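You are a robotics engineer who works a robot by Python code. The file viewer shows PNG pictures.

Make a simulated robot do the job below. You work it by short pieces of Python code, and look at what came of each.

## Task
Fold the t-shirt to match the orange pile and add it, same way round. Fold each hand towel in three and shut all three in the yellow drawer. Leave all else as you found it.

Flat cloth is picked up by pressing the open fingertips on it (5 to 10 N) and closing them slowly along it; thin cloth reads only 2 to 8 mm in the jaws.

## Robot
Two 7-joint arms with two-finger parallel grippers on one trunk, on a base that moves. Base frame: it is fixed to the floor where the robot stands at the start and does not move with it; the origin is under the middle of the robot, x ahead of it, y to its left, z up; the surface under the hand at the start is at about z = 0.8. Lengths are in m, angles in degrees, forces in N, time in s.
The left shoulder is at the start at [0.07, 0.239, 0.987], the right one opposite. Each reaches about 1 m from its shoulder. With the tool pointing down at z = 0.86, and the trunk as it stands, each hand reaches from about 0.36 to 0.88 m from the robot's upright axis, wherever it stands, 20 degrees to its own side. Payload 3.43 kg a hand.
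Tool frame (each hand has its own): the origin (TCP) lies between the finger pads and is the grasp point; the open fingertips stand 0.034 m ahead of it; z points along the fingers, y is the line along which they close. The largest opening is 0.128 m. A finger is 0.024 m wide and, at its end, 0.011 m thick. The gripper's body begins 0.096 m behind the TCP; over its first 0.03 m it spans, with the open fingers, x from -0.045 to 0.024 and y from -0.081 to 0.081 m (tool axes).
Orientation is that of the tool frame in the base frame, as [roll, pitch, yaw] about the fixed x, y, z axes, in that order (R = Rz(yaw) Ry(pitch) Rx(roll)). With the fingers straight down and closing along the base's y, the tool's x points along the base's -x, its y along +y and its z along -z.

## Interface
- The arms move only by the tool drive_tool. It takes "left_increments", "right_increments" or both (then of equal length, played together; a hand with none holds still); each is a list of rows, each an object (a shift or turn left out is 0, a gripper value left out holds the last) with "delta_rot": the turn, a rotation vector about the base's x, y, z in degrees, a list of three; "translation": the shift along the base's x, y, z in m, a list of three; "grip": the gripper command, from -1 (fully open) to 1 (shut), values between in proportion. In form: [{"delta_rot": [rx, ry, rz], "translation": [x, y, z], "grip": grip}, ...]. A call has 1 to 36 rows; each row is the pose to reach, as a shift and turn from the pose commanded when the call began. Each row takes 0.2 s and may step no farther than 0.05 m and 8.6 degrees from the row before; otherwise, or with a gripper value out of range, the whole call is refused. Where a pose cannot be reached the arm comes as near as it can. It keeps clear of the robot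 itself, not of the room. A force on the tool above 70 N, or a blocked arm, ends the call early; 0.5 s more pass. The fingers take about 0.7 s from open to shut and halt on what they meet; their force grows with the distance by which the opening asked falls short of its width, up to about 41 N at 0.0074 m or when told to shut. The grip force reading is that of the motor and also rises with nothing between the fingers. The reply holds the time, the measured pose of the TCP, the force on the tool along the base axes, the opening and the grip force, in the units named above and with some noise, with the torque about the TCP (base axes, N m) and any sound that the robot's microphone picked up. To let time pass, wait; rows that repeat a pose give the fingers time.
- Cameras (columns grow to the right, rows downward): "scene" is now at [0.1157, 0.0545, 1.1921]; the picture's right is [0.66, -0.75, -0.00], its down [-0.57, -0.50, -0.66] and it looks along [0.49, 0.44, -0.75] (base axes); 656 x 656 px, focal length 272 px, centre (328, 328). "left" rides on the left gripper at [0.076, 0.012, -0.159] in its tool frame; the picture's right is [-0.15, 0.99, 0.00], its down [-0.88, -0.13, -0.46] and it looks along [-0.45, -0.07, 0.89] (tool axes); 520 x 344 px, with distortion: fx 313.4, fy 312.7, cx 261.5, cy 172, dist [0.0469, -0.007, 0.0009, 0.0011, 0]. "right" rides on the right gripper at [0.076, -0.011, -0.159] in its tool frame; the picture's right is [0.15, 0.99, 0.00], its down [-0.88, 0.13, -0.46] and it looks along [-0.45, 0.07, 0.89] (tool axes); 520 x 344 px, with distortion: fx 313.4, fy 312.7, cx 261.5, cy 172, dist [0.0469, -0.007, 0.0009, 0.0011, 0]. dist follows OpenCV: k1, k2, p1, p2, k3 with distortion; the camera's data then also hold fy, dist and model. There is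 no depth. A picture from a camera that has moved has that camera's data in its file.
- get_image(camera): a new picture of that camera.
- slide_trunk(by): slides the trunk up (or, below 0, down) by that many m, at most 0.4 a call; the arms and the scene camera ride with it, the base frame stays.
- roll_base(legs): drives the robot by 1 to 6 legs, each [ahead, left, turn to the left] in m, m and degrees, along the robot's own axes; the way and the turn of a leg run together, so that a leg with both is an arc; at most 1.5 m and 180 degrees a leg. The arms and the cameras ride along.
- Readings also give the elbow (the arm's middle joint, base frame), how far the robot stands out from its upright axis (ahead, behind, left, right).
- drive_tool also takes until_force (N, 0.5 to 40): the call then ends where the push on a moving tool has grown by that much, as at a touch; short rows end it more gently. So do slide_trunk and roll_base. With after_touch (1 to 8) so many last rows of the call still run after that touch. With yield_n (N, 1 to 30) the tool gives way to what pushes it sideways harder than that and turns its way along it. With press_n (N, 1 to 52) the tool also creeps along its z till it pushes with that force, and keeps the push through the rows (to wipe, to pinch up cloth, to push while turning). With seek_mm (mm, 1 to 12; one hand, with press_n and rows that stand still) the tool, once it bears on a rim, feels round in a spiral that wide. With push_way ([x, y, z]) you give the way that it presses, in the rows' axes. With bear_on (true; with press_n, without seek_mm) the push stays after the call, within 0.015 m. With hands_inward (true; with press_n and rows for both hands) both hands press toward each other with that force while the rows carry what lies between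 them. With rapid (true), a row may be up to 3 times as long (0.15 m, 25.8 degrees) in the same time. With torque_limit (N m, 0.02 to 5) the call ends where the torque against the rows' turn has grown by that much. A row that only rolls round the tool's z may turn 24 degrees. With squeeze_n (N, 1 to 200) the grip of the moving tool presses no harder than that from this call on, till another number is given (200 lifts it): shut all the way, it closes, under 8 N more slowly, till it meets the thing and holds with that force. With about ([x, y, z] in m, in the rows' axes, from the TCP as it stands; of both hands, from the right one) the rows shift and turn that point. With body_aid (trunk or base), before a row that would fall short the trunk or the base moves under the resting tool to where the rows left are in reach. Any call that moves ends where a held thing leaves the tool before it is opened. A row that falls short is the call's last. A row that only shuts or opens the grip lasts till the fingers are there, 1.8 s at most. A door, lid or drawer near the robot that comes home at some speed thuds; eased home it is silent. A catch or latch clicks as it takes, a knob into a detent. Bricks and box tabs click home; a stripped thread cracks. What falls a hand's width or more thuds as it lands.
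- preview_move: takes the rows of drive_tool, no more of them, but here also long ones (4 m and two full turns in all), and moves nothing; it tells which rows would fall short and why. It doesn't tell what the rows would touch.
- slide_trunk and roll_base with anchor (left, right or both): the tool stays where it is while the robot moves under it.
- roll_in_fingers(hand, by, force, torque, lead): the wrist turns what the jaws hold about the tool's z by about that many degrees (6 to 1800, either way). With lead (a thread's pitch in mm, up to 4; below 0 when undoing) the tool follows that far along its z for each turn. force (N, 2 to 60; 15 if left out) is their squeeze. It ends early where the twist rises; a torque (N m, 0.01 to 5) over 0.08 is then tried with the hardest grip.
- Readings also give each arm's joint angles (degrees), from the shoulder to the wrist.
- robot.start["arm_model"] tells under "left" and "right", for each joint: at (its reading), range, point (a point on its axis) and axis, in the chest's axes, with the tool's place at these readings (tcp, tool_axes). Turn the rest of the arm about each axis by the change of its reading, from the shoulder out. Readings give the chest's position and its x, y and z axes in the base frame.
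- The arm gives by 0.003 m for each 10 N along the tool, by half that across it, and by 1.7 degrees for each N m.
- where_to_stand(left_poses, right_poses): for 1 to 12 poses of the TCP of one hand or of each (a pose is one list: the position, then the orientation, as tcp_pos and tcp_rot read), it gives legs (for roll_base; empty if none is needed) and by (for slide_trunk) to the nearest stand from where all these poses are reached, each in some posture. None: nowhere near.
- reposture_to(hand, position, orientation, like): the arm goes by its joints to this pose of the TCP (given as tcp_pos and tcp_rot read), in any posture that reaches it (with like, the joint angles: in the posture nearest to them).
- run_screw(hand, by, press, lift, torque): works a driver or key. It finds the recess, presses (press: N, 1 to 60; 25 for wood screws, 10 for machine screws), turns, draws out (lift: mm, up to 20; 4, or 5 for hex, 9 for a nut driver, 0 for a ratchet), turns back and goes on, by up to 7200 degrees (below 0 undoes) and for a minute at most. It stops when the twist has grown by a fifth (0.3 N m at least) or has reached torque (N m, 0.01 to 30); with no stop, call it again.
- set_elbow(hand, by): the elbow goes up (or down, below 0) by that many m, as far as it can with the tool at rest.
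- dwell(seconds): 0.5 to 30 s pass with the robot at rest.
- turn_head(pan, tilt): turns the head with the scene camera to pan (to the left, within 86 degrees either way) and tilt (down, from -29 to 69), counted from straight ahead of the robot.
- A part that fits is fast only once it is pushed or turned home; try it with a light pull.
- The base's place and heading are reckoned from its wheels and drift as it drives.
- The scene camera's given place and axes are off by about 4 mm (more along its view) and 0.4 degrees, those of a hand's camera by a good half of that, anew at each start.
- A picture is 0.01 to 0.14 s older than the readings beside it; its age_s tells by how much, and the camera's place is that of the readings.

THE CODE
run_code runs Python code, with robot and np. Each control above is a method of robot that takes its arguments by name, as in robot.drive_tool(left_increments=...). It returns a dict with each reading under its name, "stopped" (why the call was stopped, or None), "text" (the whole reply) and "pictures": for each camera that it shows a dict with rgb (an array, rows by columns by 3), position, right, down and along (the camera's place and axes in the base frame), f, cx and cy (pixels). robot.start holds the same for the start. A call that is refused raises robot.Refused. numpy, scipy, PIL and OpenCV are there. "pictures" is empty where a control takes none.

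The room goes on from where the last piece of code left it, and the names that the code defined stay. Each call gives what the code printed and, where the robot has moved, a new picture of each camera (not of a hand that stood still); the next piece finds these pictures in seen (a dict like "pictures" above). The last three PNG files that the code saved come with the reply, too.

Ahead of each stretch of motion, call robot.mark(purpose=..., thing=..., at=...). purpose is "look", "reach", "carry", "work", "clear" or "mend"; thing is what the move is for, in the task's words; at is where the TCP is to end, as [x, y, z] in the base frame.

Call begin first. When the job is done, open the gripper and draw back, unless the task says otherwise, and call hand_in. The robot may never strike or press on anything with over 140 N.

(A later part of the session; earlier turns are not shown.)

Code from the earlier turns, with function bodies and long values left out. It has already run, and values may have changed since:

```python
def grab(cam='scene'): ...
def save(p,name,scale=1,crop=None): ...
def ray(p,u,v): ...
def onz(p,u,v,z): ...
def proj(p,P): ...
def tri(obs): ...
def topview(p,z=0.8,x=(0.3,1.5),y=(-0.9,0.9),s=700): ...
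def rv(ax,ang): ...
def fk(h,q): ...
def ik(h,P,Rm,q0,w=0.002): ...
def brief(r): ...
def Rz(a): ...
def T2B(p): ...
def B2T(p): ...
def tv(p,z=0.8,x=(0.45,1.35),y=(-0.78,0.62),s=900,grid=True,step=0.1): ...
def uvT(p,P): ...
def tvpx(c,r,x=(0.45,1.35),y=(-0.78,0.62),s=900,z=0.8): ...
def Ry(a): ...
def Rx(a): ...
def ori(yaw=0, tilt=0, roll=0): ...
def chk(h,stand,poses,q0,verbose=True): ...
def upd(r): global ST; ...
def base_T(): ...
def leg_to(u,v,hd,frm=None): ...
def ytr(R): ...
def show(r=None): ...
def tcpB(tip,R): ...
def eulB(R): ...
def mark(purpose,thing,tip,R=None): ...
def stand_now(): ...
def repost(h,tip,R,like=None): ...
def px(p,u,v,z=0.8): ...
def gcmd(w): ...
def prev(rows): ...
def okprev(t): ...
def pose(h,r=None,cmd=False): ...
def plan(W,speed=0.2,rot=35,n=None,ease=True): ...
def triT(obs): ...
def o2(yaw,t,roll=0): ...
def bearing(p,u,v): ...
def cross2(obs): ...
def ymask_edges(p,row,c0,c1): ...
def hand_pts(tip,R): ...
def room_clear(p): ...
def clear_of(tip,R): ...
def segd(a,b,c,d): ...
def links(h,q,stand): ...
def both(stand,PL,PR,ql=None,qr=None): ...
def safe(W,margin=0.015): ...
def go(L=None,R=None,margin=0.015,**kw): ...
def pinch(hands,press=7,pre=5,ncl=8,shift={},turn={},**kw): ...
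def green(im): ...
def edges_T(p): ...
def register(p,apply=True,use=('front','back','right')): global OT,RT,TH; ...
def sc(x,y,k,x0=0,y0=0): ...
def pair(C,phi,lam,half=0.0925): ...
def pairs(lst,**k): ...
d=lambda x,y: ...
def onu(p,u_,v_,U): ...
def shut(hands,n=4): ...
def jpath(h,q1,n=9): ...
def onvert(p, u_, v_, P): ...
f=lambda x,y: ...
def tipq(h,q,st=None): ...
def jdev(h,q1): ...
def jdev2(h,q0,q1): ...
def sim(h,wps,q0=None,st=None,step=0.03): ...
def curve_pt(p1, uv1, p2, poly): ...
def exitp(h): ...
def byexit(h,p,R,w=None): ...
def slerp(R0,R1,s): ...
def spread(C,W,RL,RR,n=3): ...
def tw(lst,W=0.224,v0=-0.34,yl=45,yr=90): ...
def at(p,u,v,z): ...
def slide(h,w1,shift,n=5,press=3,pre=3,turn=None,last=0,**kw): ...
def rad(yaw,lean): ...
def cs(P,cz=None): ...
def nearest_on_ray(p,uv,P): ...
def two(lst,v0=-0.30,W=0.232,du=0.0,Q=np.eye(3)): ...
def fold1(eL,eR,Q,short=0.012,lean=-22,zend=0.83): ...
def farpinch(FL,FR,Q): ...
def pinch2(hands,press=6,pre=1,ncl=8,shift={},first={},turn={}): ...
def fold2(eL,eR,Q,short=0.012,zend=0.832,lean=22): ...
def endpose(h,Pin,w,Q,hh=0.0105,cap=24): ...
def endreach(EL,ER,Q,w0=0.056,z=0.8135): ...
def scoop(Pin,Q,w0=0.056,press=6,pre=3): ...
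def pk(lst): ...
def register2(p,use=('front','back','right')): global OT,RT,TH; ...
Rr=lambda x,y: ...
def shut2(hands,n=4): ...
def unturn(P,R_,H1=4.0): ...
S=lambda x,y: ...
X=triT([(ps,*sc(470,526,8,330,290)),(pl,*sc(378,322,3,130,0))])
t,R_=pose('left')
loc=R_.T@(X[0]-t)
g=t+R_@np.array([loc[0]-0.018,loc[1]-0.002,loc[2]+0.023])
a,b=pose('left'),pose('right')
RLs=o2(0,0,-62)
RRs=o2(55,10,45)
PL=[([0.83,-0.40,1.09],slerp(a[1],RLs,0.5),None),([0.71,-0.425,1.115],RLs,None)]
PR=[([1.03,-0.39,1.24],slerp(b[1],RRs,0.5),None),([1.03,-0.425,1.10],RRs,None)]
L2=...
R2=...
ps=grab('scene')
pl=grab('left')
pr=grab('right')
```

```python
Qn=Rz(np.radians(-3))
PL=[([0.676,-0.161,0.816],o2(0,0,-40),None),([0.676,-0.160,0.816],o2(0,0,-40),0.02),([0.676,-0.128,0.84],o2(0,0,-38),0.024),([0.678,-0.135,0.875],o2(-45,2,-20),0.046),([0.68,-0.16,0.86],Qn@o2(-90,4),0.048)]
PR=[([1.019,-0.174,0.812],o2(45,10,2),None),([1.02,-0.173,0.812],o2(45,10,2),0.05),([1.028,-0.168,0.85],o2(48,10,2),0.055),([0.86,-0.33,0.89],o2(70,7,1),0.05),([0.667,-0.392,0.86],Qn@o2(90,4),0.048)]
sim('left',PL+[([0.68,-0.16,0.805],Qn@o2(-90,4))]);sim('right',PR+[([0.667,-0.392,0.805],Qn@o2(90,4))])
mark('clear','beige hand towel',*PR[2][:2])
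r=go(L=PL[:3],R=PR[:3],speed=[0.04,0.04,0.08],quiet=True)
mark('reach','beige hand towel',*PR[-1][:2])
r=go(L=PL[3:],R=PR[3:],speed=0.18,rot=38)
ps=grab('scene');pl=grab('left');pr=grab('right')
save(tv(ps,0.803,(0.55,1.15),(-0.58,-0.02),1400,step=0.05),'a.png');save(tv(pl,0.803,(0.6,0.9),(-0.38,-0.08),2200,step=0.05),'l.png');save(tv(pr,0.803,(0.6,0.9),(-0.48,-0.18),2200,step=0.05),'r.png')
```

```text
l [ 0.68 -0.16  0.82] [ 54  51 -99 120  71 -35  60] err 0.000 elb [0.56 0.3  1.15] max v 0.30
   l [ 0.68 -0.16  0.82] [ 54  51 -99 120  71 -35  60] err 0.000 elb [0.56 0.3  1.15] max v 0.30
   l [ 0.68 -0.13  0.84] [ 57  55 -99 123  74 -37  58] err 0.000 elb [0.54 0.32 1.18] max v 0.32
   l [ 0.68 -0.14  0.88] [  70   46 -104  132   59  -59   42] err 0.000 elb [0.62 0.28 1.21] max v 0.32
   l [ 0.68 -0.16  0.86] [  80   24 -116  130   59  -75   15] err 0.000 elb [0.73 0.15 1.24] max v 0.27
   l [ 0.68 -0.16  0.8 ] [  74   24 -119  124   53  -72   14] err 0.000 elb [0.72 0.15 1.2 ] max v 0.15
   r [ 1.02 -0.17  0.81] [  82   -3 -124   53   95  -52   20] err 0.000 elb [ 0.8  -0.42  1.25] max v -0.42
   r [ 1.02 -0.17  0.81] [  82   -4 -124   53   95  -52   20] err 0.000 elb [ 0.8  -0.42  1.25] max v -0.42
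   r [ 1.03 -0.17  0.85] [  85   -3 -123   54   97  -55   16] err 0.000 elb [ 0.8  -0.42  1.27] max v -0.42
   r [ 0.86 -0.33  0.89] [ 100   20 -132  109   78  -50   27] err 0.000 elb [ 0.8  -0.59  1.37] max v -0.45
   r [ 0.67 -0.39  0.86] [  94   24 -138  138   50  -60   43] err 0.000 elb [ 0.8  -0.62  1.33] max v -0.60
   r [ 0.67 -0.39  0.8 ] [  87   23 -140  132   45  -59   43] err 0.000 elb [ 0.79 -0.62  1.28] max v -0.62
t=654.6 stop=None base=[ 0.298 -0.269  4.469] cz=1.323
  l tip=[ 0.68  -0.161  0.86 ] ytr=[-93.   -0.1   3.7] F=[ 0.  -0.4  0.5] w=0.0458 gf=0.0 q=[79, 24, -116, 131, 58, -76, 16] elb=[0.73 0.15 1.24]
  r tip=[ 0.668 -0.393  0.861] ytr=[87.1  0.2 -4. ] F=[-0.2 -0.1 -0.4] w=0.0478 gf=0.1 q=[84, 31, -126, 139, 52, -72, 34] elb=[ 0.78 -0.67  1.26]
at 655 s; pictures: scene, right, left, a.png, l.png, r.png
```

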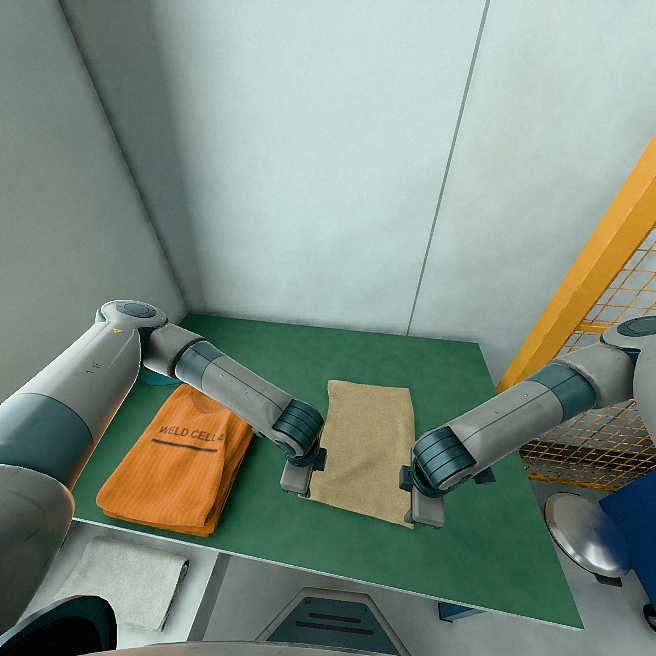

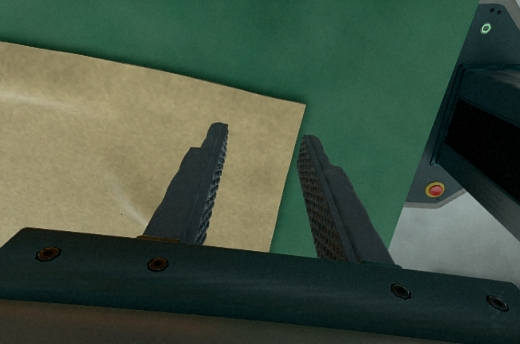

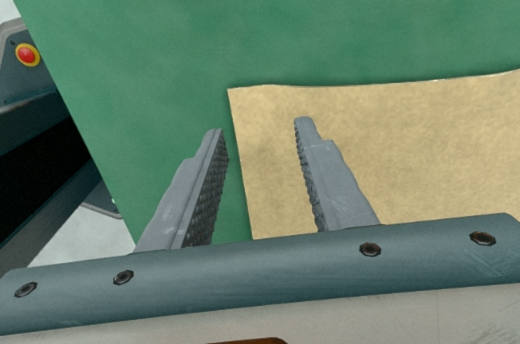

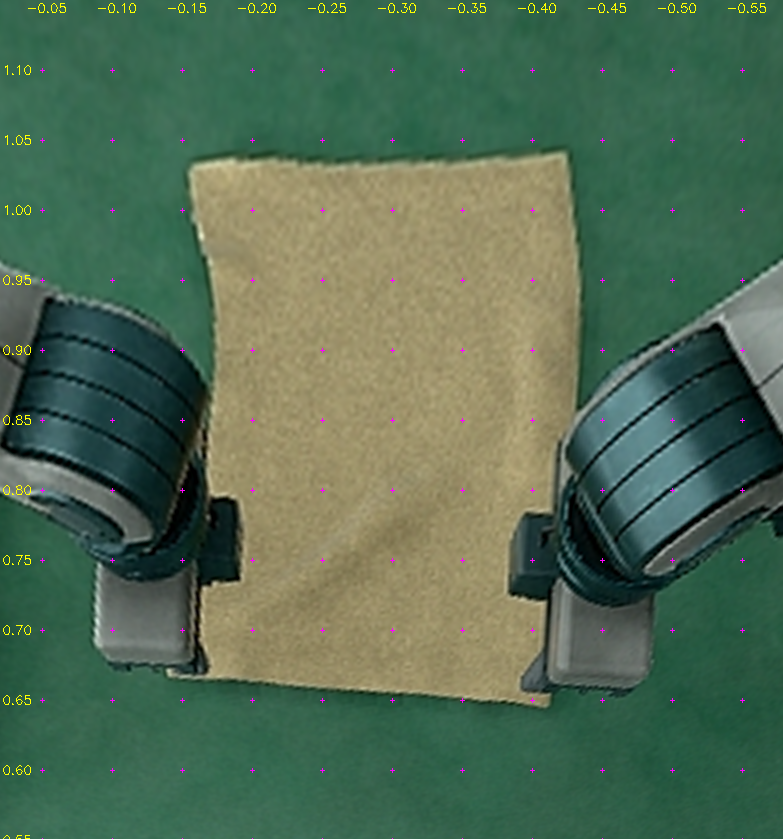

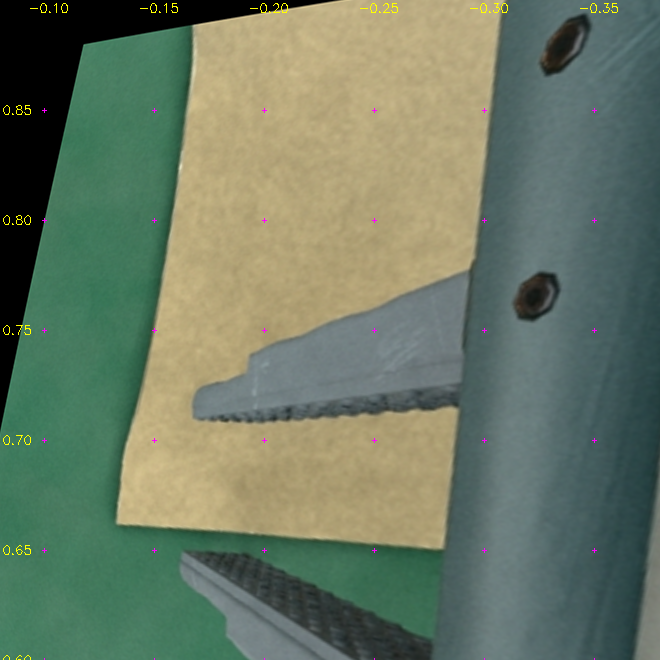

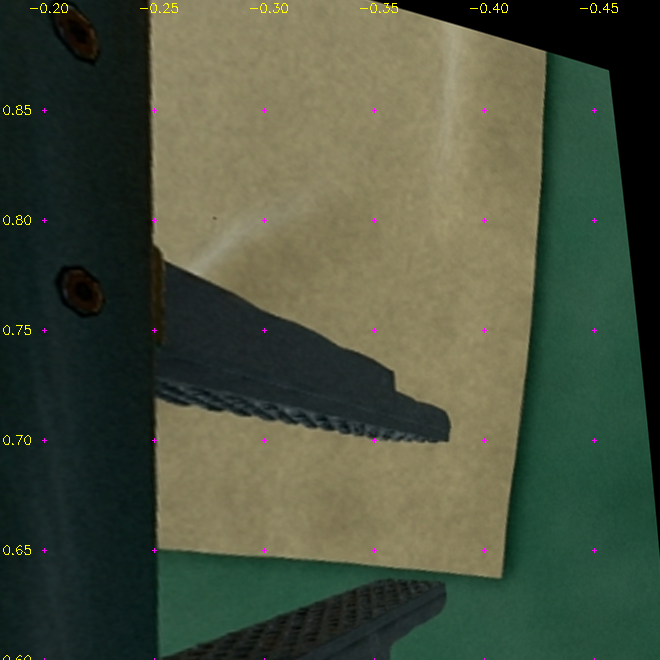

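```python
def edgepinch(CL,CR,Q,sg):
    # sg=+1 near edge (cloth lies beyond), -1 far edge
    cL=np.array([*CL,0])+Q@np.array([sg*0.019,-0.021,0.806]);cR=np.array([*CR,0])+Q@np.array([sg*0.019,0.021,0.806])
    go(L=[(cL,Q@o2(-90,3*sg),0.05)],R=[(cR,Q@o2(90,3*sg),0.05)],speed=0.08,quiet=True)
    return pinch(['left','right'],press=6,pre=3,ncl=8,shift={h:Q@np.array([sg*0.016,0,0]) for h in ('left','right')})
Qn=Rz(np.radians(-4.5))
mark('reach','beige hand towel',[0.658,-0.389,0.806],Qn@o2(90,3))
r=edgepinch([0.662,-0.133],[0.637,-0.408],Qn,1)
pl=grab('left');pr=grab('right')
save(pl,'l.png',3,(150,50,370,250));save(pr,'r.png',3,(150,50,370,250))
```

```text
t=659.5 stop=None base=[ 0.298 -0.269  4.469] cz=1.323
  l tip=[ 0.692 -0.156  0.803] ytr=[-94.3   0.2   3.1] F=[-4.9 -0.2  6. ] w=0.0041 gf=40.9 q=[74, 25, -118, 123, 54, -71, 10] elb=[0.72 0.16 1.2 ]
  r tip=[ 0.672 -0.389  0.804] ytr=[85.4 -0.2 -2.7] F=[-3.8  1.   5. ] w=0.0046 gf=41.0 q=[78, 30, -127, 131, 49, -69, 32] elb=[ 0.77 -0.67  1.22]
at 660 s; pictures: scene, right, left, l.png, r.png
```

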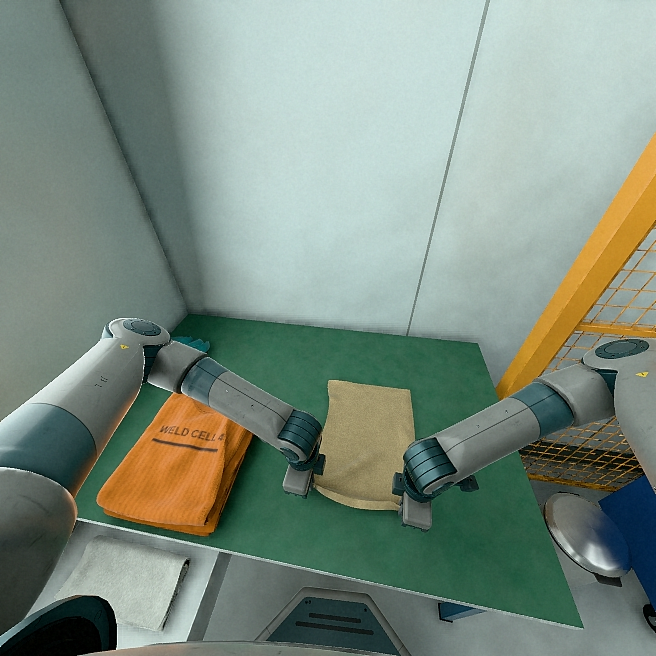

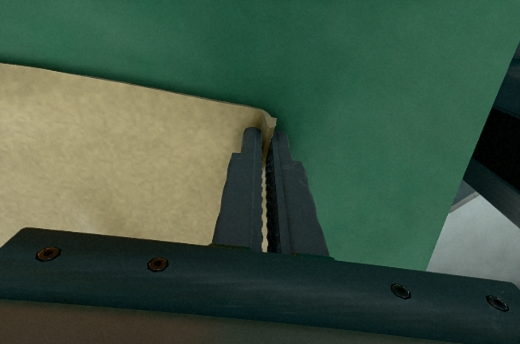

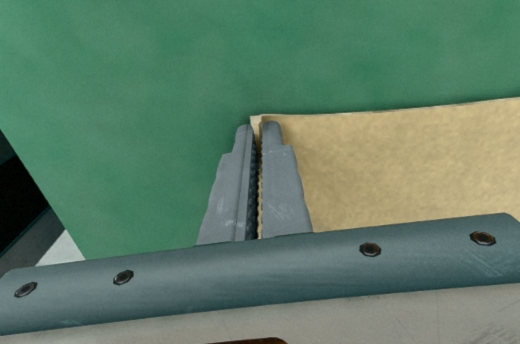

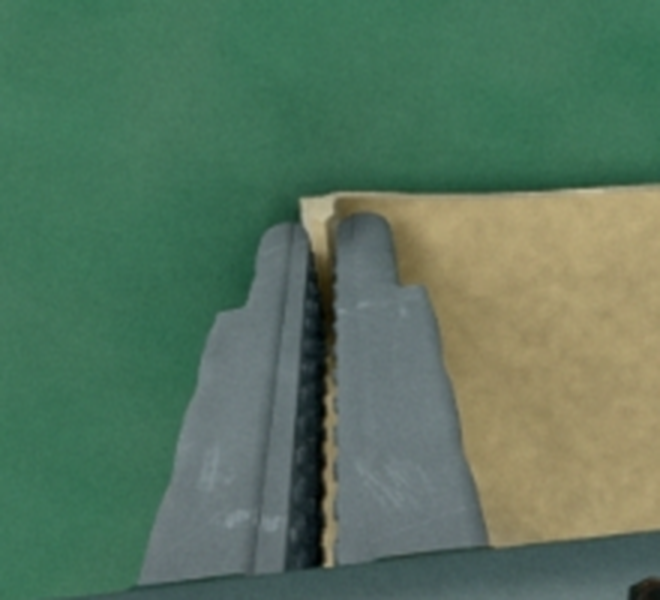

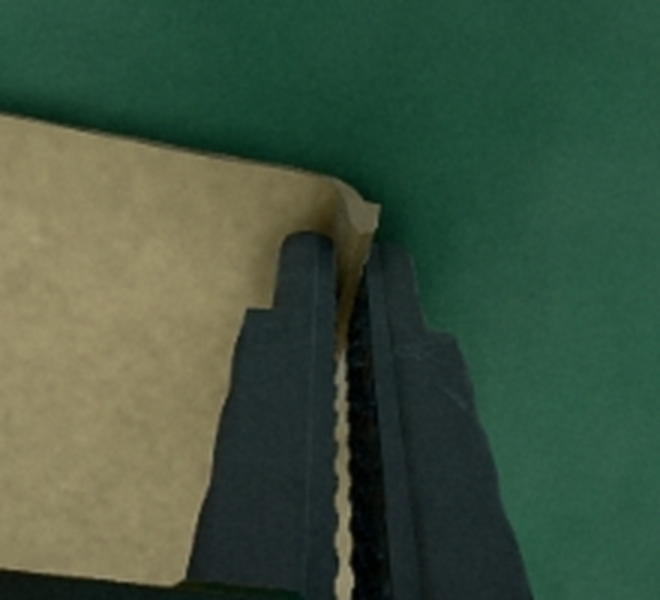

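```python
PL=[([0.675,-0.162,0.83],o2(-93,2),None),([0.662,-0.174,0.875],o2(-90,0),None)]
PR=[([0.665,-0.396,0.83],o2(87,2),None),([0.662,-0.408,0.875],o2(90,0),None)]
sim('right',PR)
mark('work','beige hand towel',[0.85,-0.408,0.82],o2(90,-20))
r=go(L=PL,R=PR,speed=0.08)
ps=grab('scene');pl=grab('left');pr=grab('right')
save(tv(ps,0.803,(0.55,1.15),(-0.58,-0.02),1400,step=0.05),'a.png');save(tv(pl,0.803,(0.65,1.08),(-0.45,-0.08),1800,step=0.05),'l.png');save(tv(pr,0.803,(0.65,1.08),(-0.5,-0.13),1800,step=0.05),'r.png')
```

```text
r [ 0.66 -0.4   0.83] [  81   32 -127  134   52  -69   30] err 0.000 elb [ 0.77 -0.68  1.25] max v -0.67
   r [ 0.66 -0.41  0.88] [  87   35 -126  138   59  -68   25] err 0.000 elb [ 0.76 -0.7   1.29] max v -0.69
t=661.3 stop=None base=[ 0.298 -0.269  4.469] cz=1.323
  l tip=[ 0.664 -0.174  0.875] ytr=[-89.9  -0.3   0.2] F=[-0.   0.3  0.4] w=0.0041 gf=42.0 q=[79, 23, -112, 131, 64, -78, 19] elb=[0.74 0.14 1.23]
  r tip=[ 0.663 -0.409  0.874] ytr=[90.1  0.2 -0.2] F=[-1.1  0.3 -1.1] w=0.0043 gf=41.0 q=[87, 35, -126, 140, 57, -69, 26] elb=[ 0.77 -0.7   1.28]
at 661 s; pictures: scene, right, left, a.png, l.png, r.png
```

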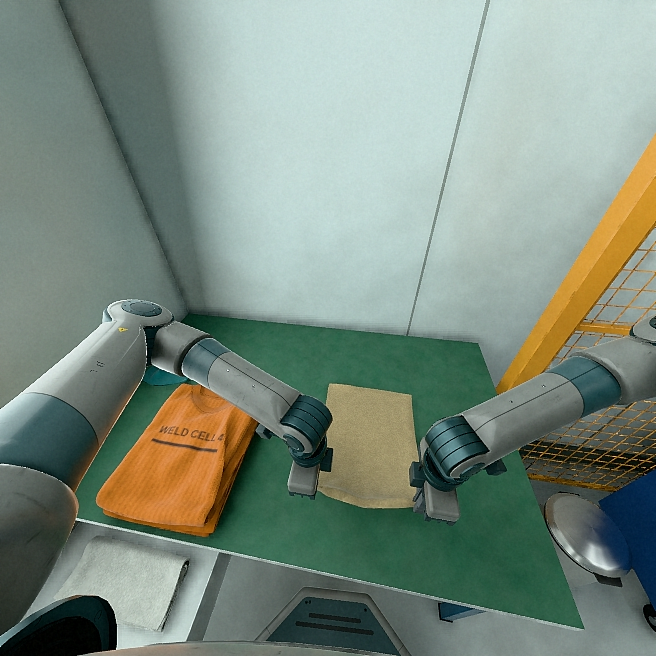

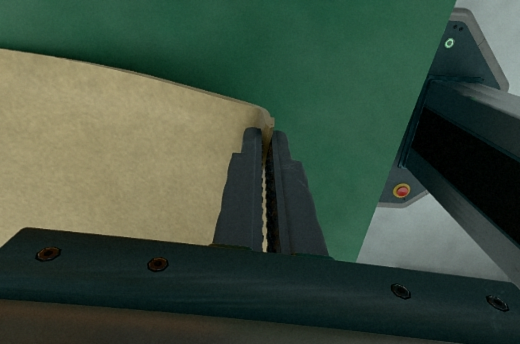

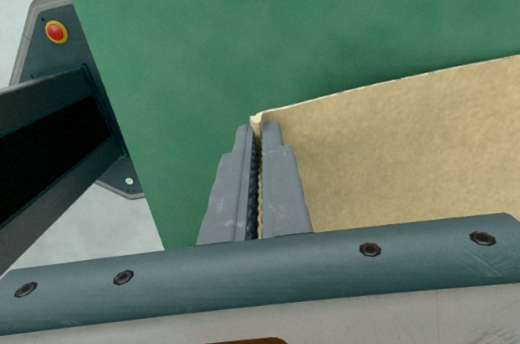

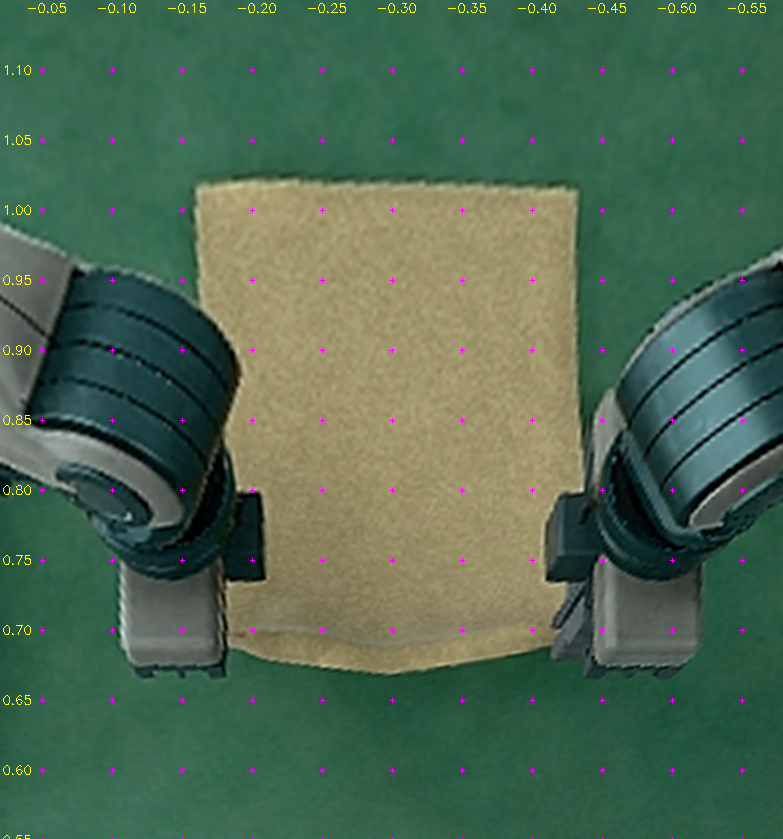

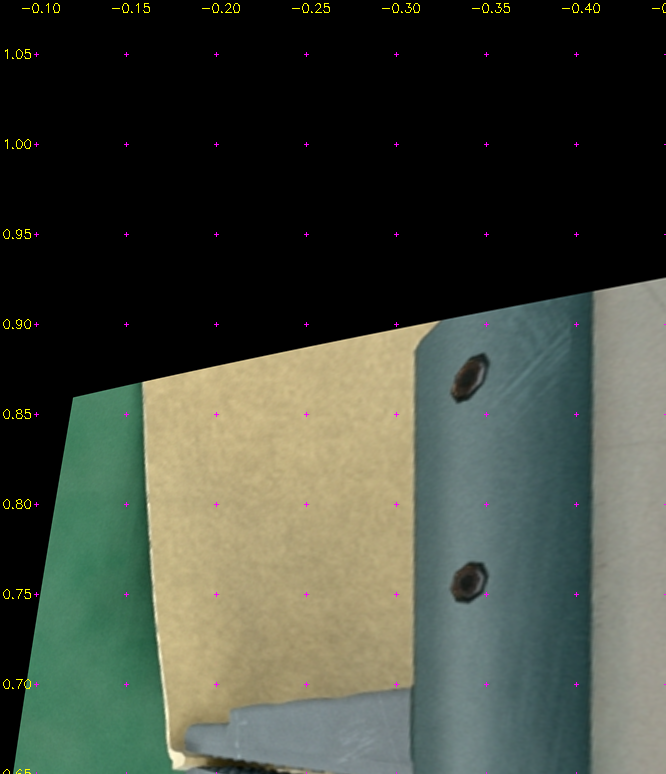

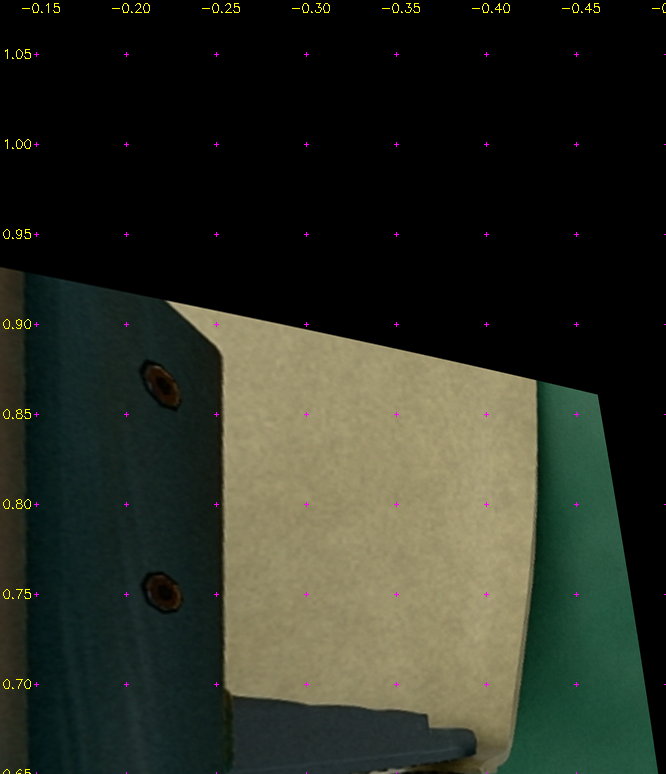

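```python
import inspect
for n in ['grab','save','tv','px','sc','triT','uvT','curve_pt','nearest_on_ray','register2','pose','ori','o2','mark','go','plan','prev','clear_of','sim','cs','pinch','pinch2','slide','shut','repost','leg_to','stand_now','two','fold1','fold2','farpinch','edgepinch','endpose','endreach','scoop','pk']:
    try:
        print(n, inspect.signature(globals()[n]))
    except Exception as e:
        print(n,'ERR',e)
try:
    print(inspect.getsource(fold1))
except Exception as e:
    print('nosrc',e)
p=grab('scene'); save(p,'s.png',1.5)
```

```text
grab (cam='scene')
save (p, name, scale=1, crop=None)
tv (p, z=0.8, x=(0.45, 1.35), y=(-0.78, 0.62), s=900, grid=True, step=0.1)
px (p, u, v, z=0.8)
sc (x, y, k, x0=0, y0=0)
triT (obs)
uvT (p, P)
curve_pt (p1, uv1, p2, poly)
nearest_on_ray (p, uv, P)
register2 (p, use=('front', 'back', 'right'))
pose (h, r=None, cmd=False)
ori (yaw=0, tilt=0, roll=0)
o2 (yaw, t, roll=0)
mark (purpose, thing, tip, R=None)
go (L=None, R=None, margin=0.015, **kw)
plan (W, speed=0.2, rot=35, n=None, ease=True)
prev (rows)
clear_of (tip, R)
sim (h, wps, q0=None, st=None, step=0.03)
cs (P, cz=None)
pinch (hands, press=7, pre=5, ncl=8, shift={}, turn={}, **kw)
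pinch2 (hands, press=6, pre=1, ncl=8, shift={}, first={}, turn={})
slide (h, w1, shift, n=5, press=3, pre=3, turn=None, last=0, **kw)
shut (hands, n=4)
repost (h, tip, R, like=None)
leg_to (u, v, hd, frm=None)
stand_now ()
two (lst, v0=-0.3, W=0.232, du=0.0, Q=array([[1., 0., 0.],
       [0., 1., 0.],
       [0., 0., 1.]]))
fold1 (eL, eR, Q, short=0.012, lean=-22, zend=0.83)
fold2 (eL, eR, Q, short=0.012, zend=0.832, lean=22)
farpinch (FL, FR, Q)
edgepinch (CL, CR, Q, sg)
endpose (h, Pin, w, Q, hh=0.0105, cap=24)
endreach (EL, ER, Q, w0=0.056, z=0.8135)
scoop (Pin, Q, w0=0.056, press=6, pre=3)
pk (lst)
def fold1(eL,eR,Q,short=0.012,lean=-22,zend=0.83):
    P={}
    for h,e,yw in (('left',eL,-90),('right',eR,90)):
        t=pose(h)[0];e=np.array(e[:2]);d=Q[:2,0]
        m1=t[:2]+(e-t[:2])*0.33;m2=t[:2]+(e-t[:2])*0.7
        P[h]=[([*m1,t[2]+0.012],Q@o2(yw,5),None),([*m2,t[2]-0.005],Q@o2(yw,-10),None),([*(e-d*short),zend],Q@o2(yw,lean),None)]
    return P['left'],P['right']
at 661 s; pictures: s.png
```

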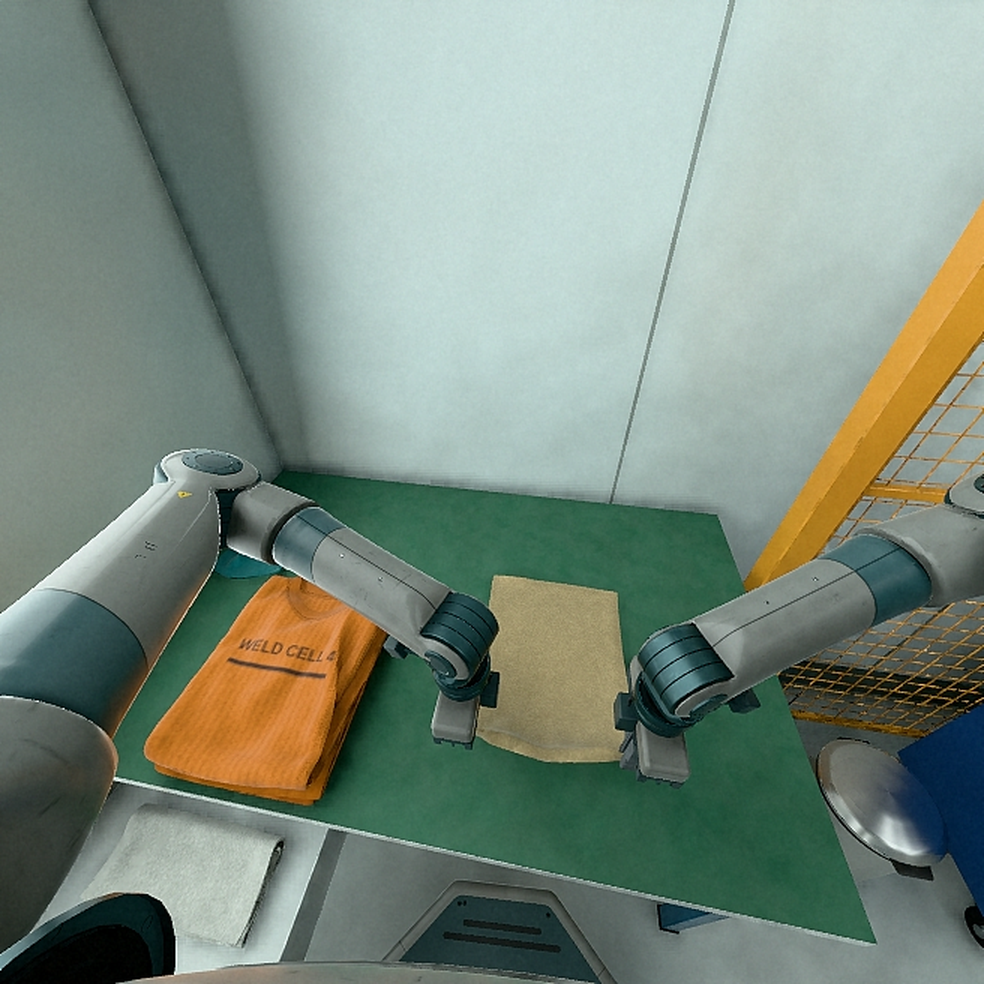

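```python
print(pose('left'),pose('right'))
```

```text
(array([ 0.6636, -0.174 ,  0.8751]), array([[-0.0012,  1.    ,  0.0035],
       [ 1.    ,  0.0012,  0.0052],
       [ 0.0052,  0.0035, -1.    ]])) (array([ 0.6627, -0.4085,  0.8737]), array([[ 0.0012, -1.    ,  0.0035],
       [-1.    , -0.0012,  0.0035],
       [-0.0035, -0.0035, -1.    ]]))
at 661 s; pictures: none, as the robot has not moved
```

```python
I=np.eye(3)
PL,PR=fold1([0.838,-0.179],[0.836,-0.410],Q=I)
mark('work','beige hand towel',PL[-1][0],PL[-1][1])
r=go(L=PL,R=PR,speed=0.12)
p=grab('scene');
from PIL import Image
Image.fromarray(tv(p,0.805,x=(0.6,1.1),y=(-0.55,-0.05),s=1600,step=0.05)).save('t.png')
```

```text
t=664.0 stop=None base=[ 0.298 -0.269  4.469] cz=1.323
  l tip=[ 0.826 -0.179  0.83 ] ytr=[-90.2   0.5 -22. ] F=[ 0.4 -0.3  0.5] w=0.0041 gf=40.7 q=[76, 15, -106, 78, 100, -79, -33] elb=[0.75 0.08 1.21]
  r tip=[ 0.824 -0.41   0.83 ] ytr=[90.3  0.1 21.9] F=[-0.2 -0.9  0.4] w=0.0041 gf=41.4 q=[85, 29, -121, 90, 106, -67, -33] elb=[ 0.78 -0.66  1.27]
at 664 s; pictures: scene, right, left, t.png
```

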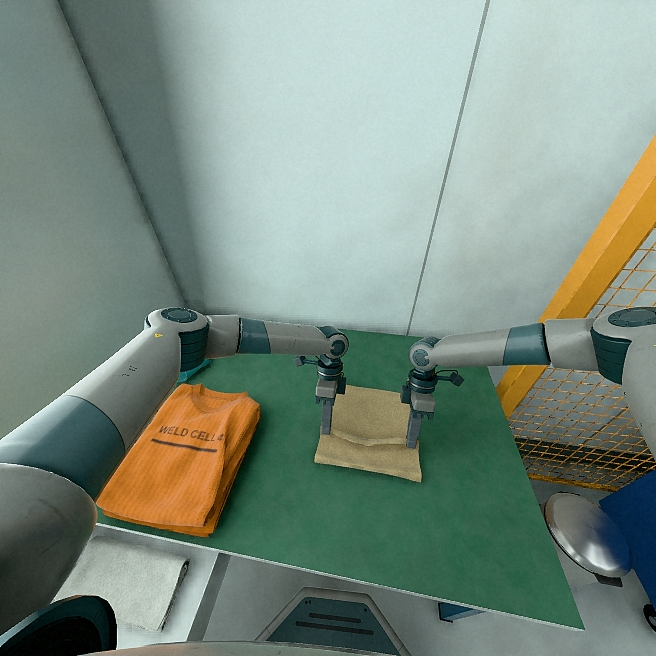

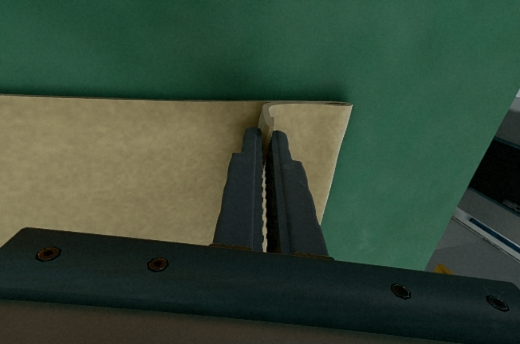

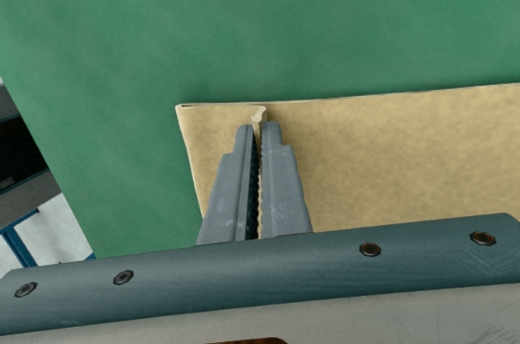

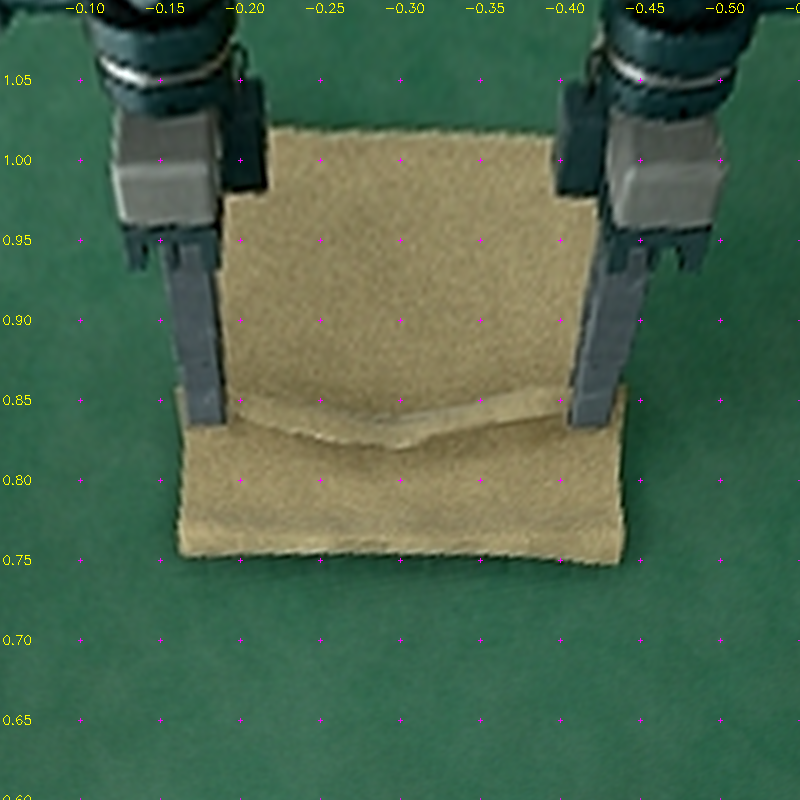

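```python
pl=grab('left');pr=grab('right');p=grab('scene')
print(triT([(pl,177,105),(p,315.3,461)]) if True else 0)
print(triT([(pr,352,103),(p,421.5,481)]))
for z in (0.805,0.815): print(z,px(pl,177,105,z),px(pr,352,103,z))
save(pl,'l.png',3,(150,60,330,180));save(pr,'r.png',3,(200,60,380,180));save(p,'s.png',5,(290,370,450,500))
```

```text
(array([ 0.7521, -0.1622,  0.8095]), [array([3.2, 5.8]), array([-1.9,  0.3])])
(array([ 0.7464, -0.4363,  0.8144]), [array([ 0.4, -0.6]), array([-0.2, -0.1])])
0.805 [ 0.747  -0.1588  0.805 ] [ 0.7387 -0.4334  0.805 ]
0.815 [ 0.7552 -0.1559  0.815 ] [ 0.7471 -0.436   0.815 ]
at 664 s; pictures: l.png, r.png, s.png
```

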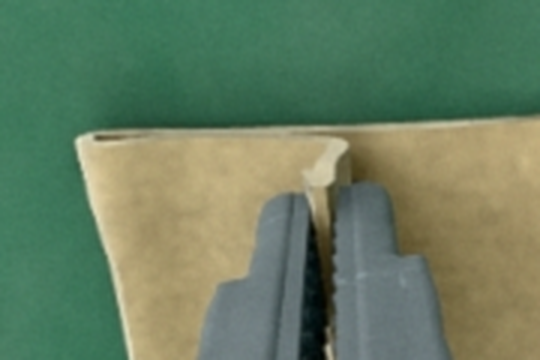

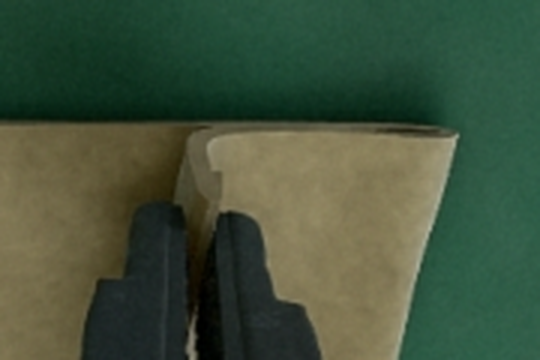

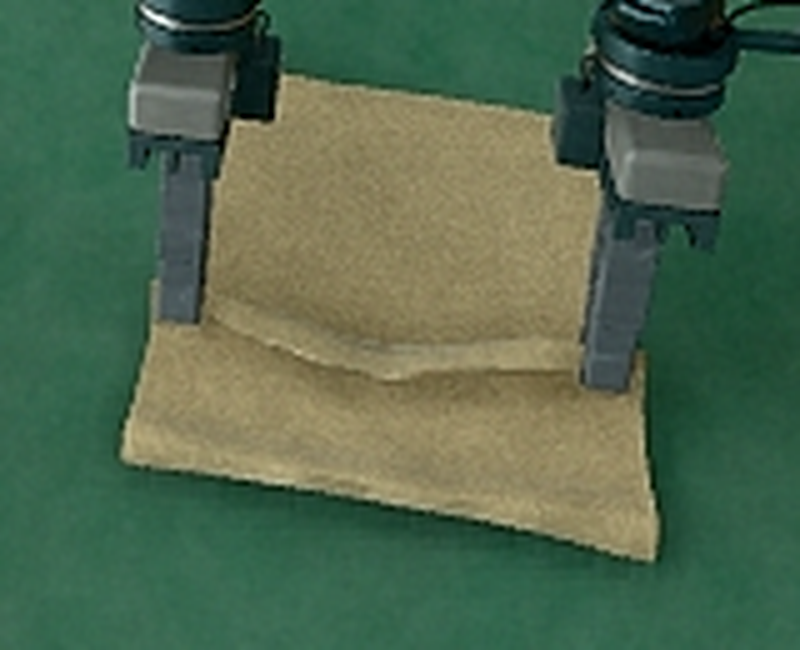

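```python
RL=o2(-90,-22);RR=o2(90,-22)
r=go(L=[([0.833,-0.179,0.819],RL,None)],R=[([0.837,-0.410,0.819],RR,None)],speed=0.04,quiet=True)
FL=np.array([1.015,-0.158]);FR=np.array([1.013,-0.431])
tL=[FL[0]-0.025,FL[1]-0.021,0.86];tR=[FR[0]-0.025,FR[1]+0.021,0.86]
mark('reach','beige hand towel',tL,o2(-90,-3))
r=go(L=[([0.836,-0.179,0.819],RL,0.026),([0.875,-0.179,0.821],RL,0.026),([0.92,-0.179,0.86],o2(-90,-14),0.04),(tL,o2(-90,-3),0.048)],
     R=[([0.840,-0.410,0.819],RR,0.026),([0.879,-0.410,0.821],RR,0.026),([0.92,-0.410,0.86],o2(90,-14),0.04),(tR,o2(90,-3),0.048)],speed=0.12)
p=grab('scene');Image.fromarray(tv(p,0.805,x=(0.6,1.1),y=(-0.55,-0.05),s=1600,step=0.05)).save('t.png')
```

```text
t=669.2 stop=None base=[ 0.298 -0.269  4.469] cz=1.323
  l tip=[ 0.99  -0.179  0.86 ] ytr=[-90.2   0.2  -3.1] F=[-0.3  0.2  0.1] w=0.0490 gf=0.1 q=[80, 9, -105, 61, 92, -73, -42] elb=[0.77 0.04 1.24]
  r tip=[ 0.987 -0.41   0.861] ytr=[90.1 -0.3  3.3] F=[-1.3 -0.7  0. ] w=0.0461 gf=0.2 q=[89, 25, -120, 76, 99, -63, -37] elb=[ 0.8  -0.63  1.3 ]
at 669 s; pictures: scene, right, left, t.png
```

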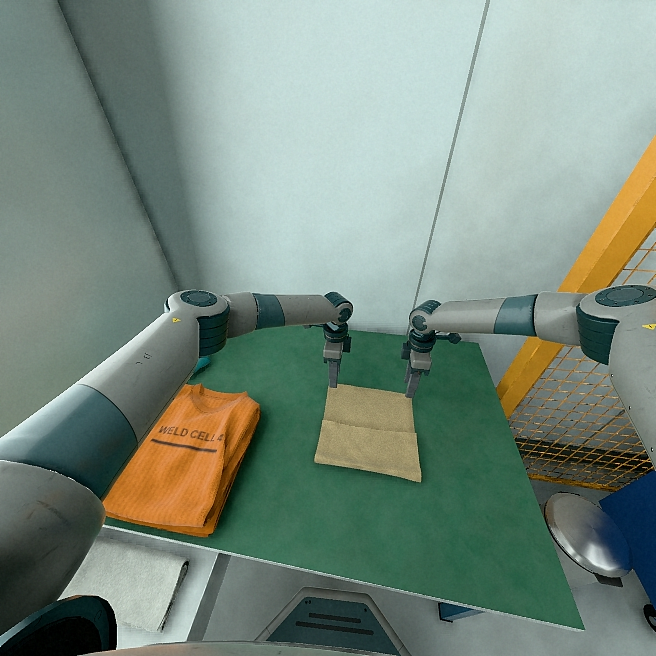

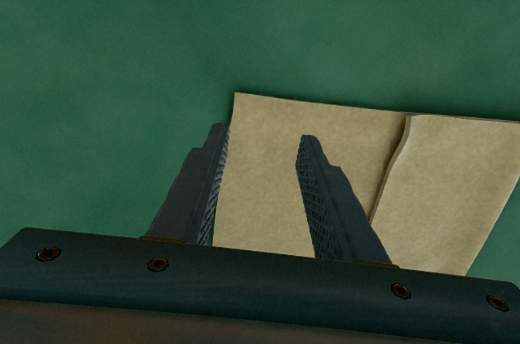

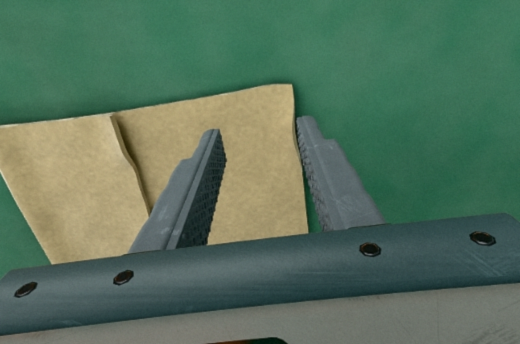

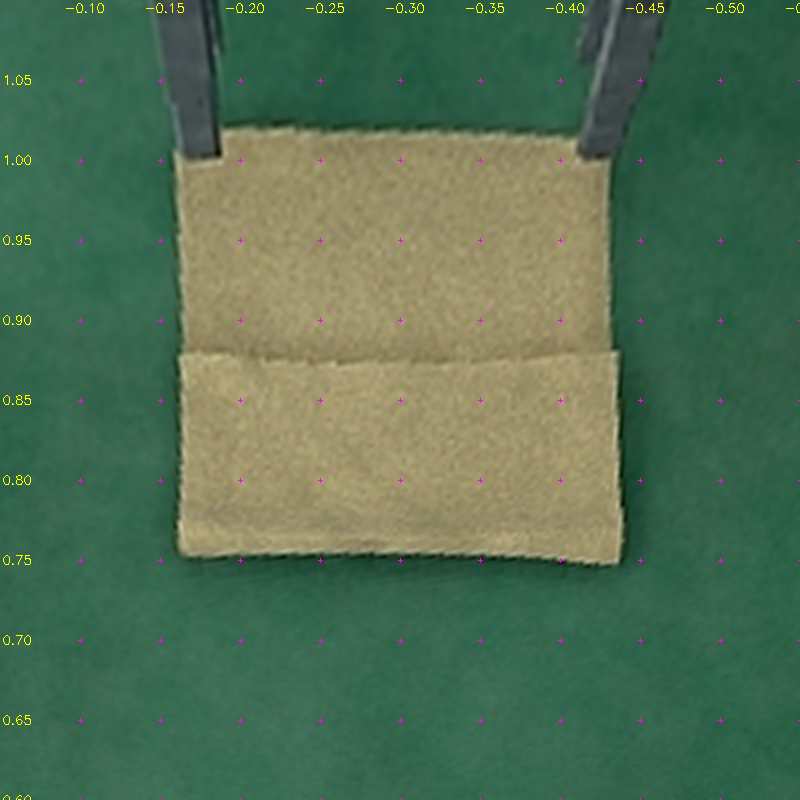

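```python
pl=grab('left');pr=grab('right')
FL=px(pl,293,84,0.803)[:2];FR=px(pr,235,93,0.803)[:2];print(FL,FR)
print(px(pl,113,113,0.808),px(pr,408,115,0.808))
```

```text
[ 1.0156 -0.1566] [ 1.0069 -0.4269]
[ 0.8681 -0.1589  0.808 ] [ 0.8641 -0.4288  0.808 ]
at 669 s; pictures: none, as the robot has not moved
```

```python
FL=np.array([1.0155,-0.157]);FR=np.array([1.009,-0.428])
r=edgepinch(FL,FR,I,-1)
print(r['stopped'])
```

```text
t=673.8 stop=None base=[ 0.298 -0.269  4.469] cz=1.323
  l tip=[ 0.982 -0.179  0.803] ytr=[-89.7   0.3  -2.8] F=[ 3.8 -1.5  6.1] w=0.0041 gf=40.9 q=[76, 8, -106, 58, 89, -69, -42] elb=[0.76 0.03 1.21]
  r tip=[ 0.976 -0.406  0.803] ytr=[90.1 -0.   2.7] F=[4.  0.9 5.6] w=0.0061 gf=16.3 q=[83, 24, -119, 74, 95, -59, -36] elb=[ 0.8  -0.62  1.26]
None
at 674 s; pictures: scene, right, left
```

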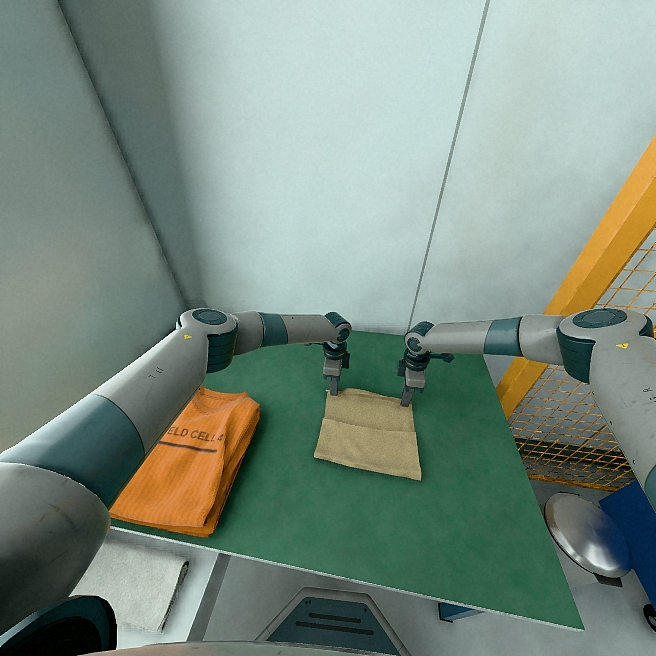

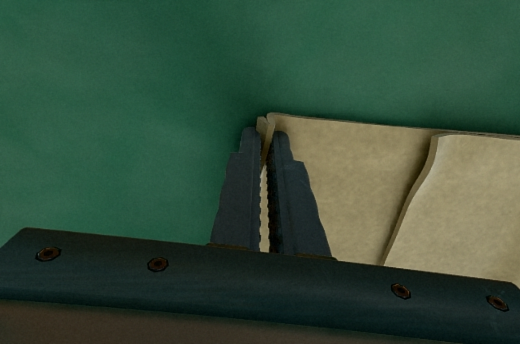

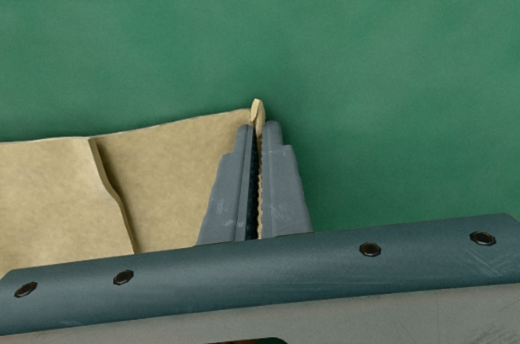

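```python
p=grab('scene');Image.fromarray(tv(p,0.81,x=(0.6,1.1),y=(-0.55,-0.05),s=1600,step=0.05)).save('t.png')
pl=grab('left');pr=grab('right')
print(px(pl,91,137,0.808),px(pr,434,135,0.808))
save(pl,'l.png',4,(200,70,320,170));save(pr,'r.png',4,(200,80,320,180))
```

```text
[ 0.8731 -0.1598  0.808 ] [ 0.8662 -0.428   0.808 ]
at 674 s; pictures: t.png, l.png, r.png
```

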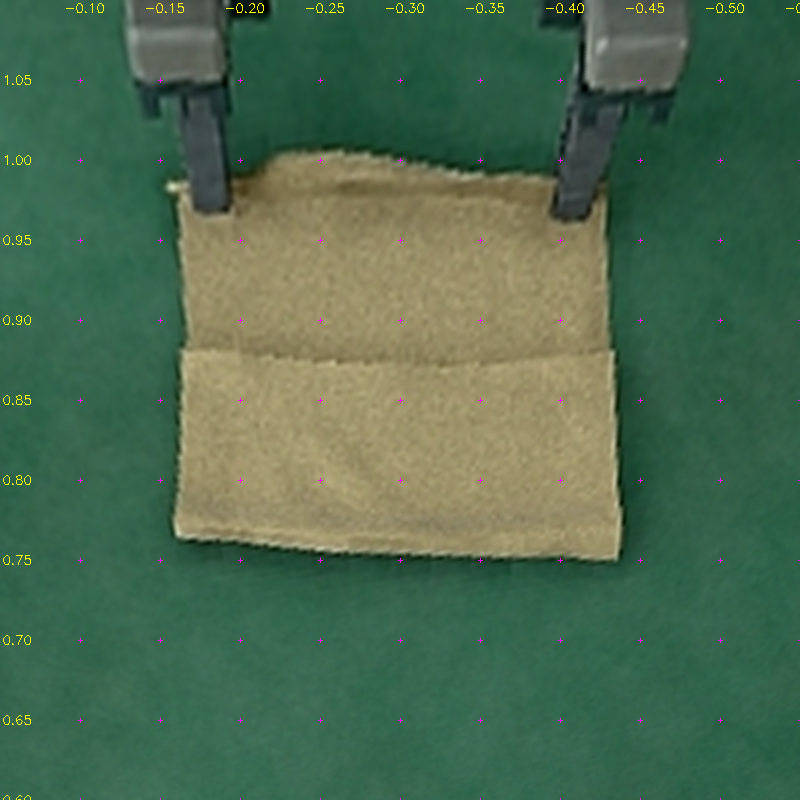

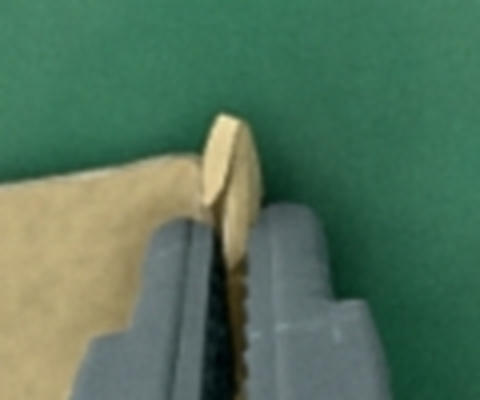

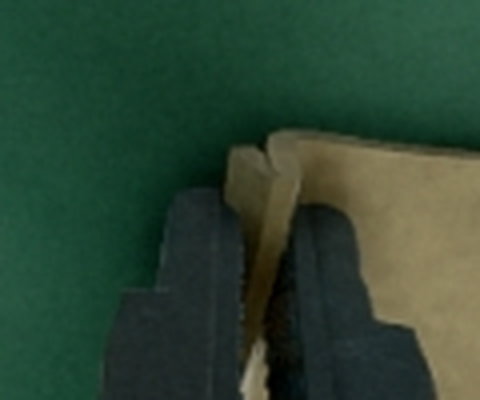

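```python
PL,PR=fold2([0.788,-0.180],[0.778,-0.410],I)
mark('work','beige hand towel',PL[-1][0],PL[-1][1])
r=go(L=PL,R=PR,speed=0.12)
p=grab('scene');Image.fromarray(tv(p,0.81,x=(0.6,1.1),y=(-0.55,-0.05),s=1600,step=0.05)).save('t.png')
```

```text
t=676.7 stop=None base=[ 0.298 -0.269  4.469] cz=1.323
  l tip=[ 0.798 -0.179  0.831] ytr=[-90.   -0.2  21.7] F=[-0.3 -2.2  0.9] w=0.0038 gf=40.8 q=[77, 21, -118, 120, 40, -76, 20] elb=[0.74 0.13 1.22]
  r tip=[ 0.788 -0.409  0.831] ytr=[ 90.    0.2 -21.5] F=[-0.4  2.6 -1.3] w=0.0041 gf=40.4 q=[79, 36, -125, 130, 33, -74, 26] elb=[ 0.76 -0.7   1.24]
at 677 s; pictures: scene, right, left, t.png
```

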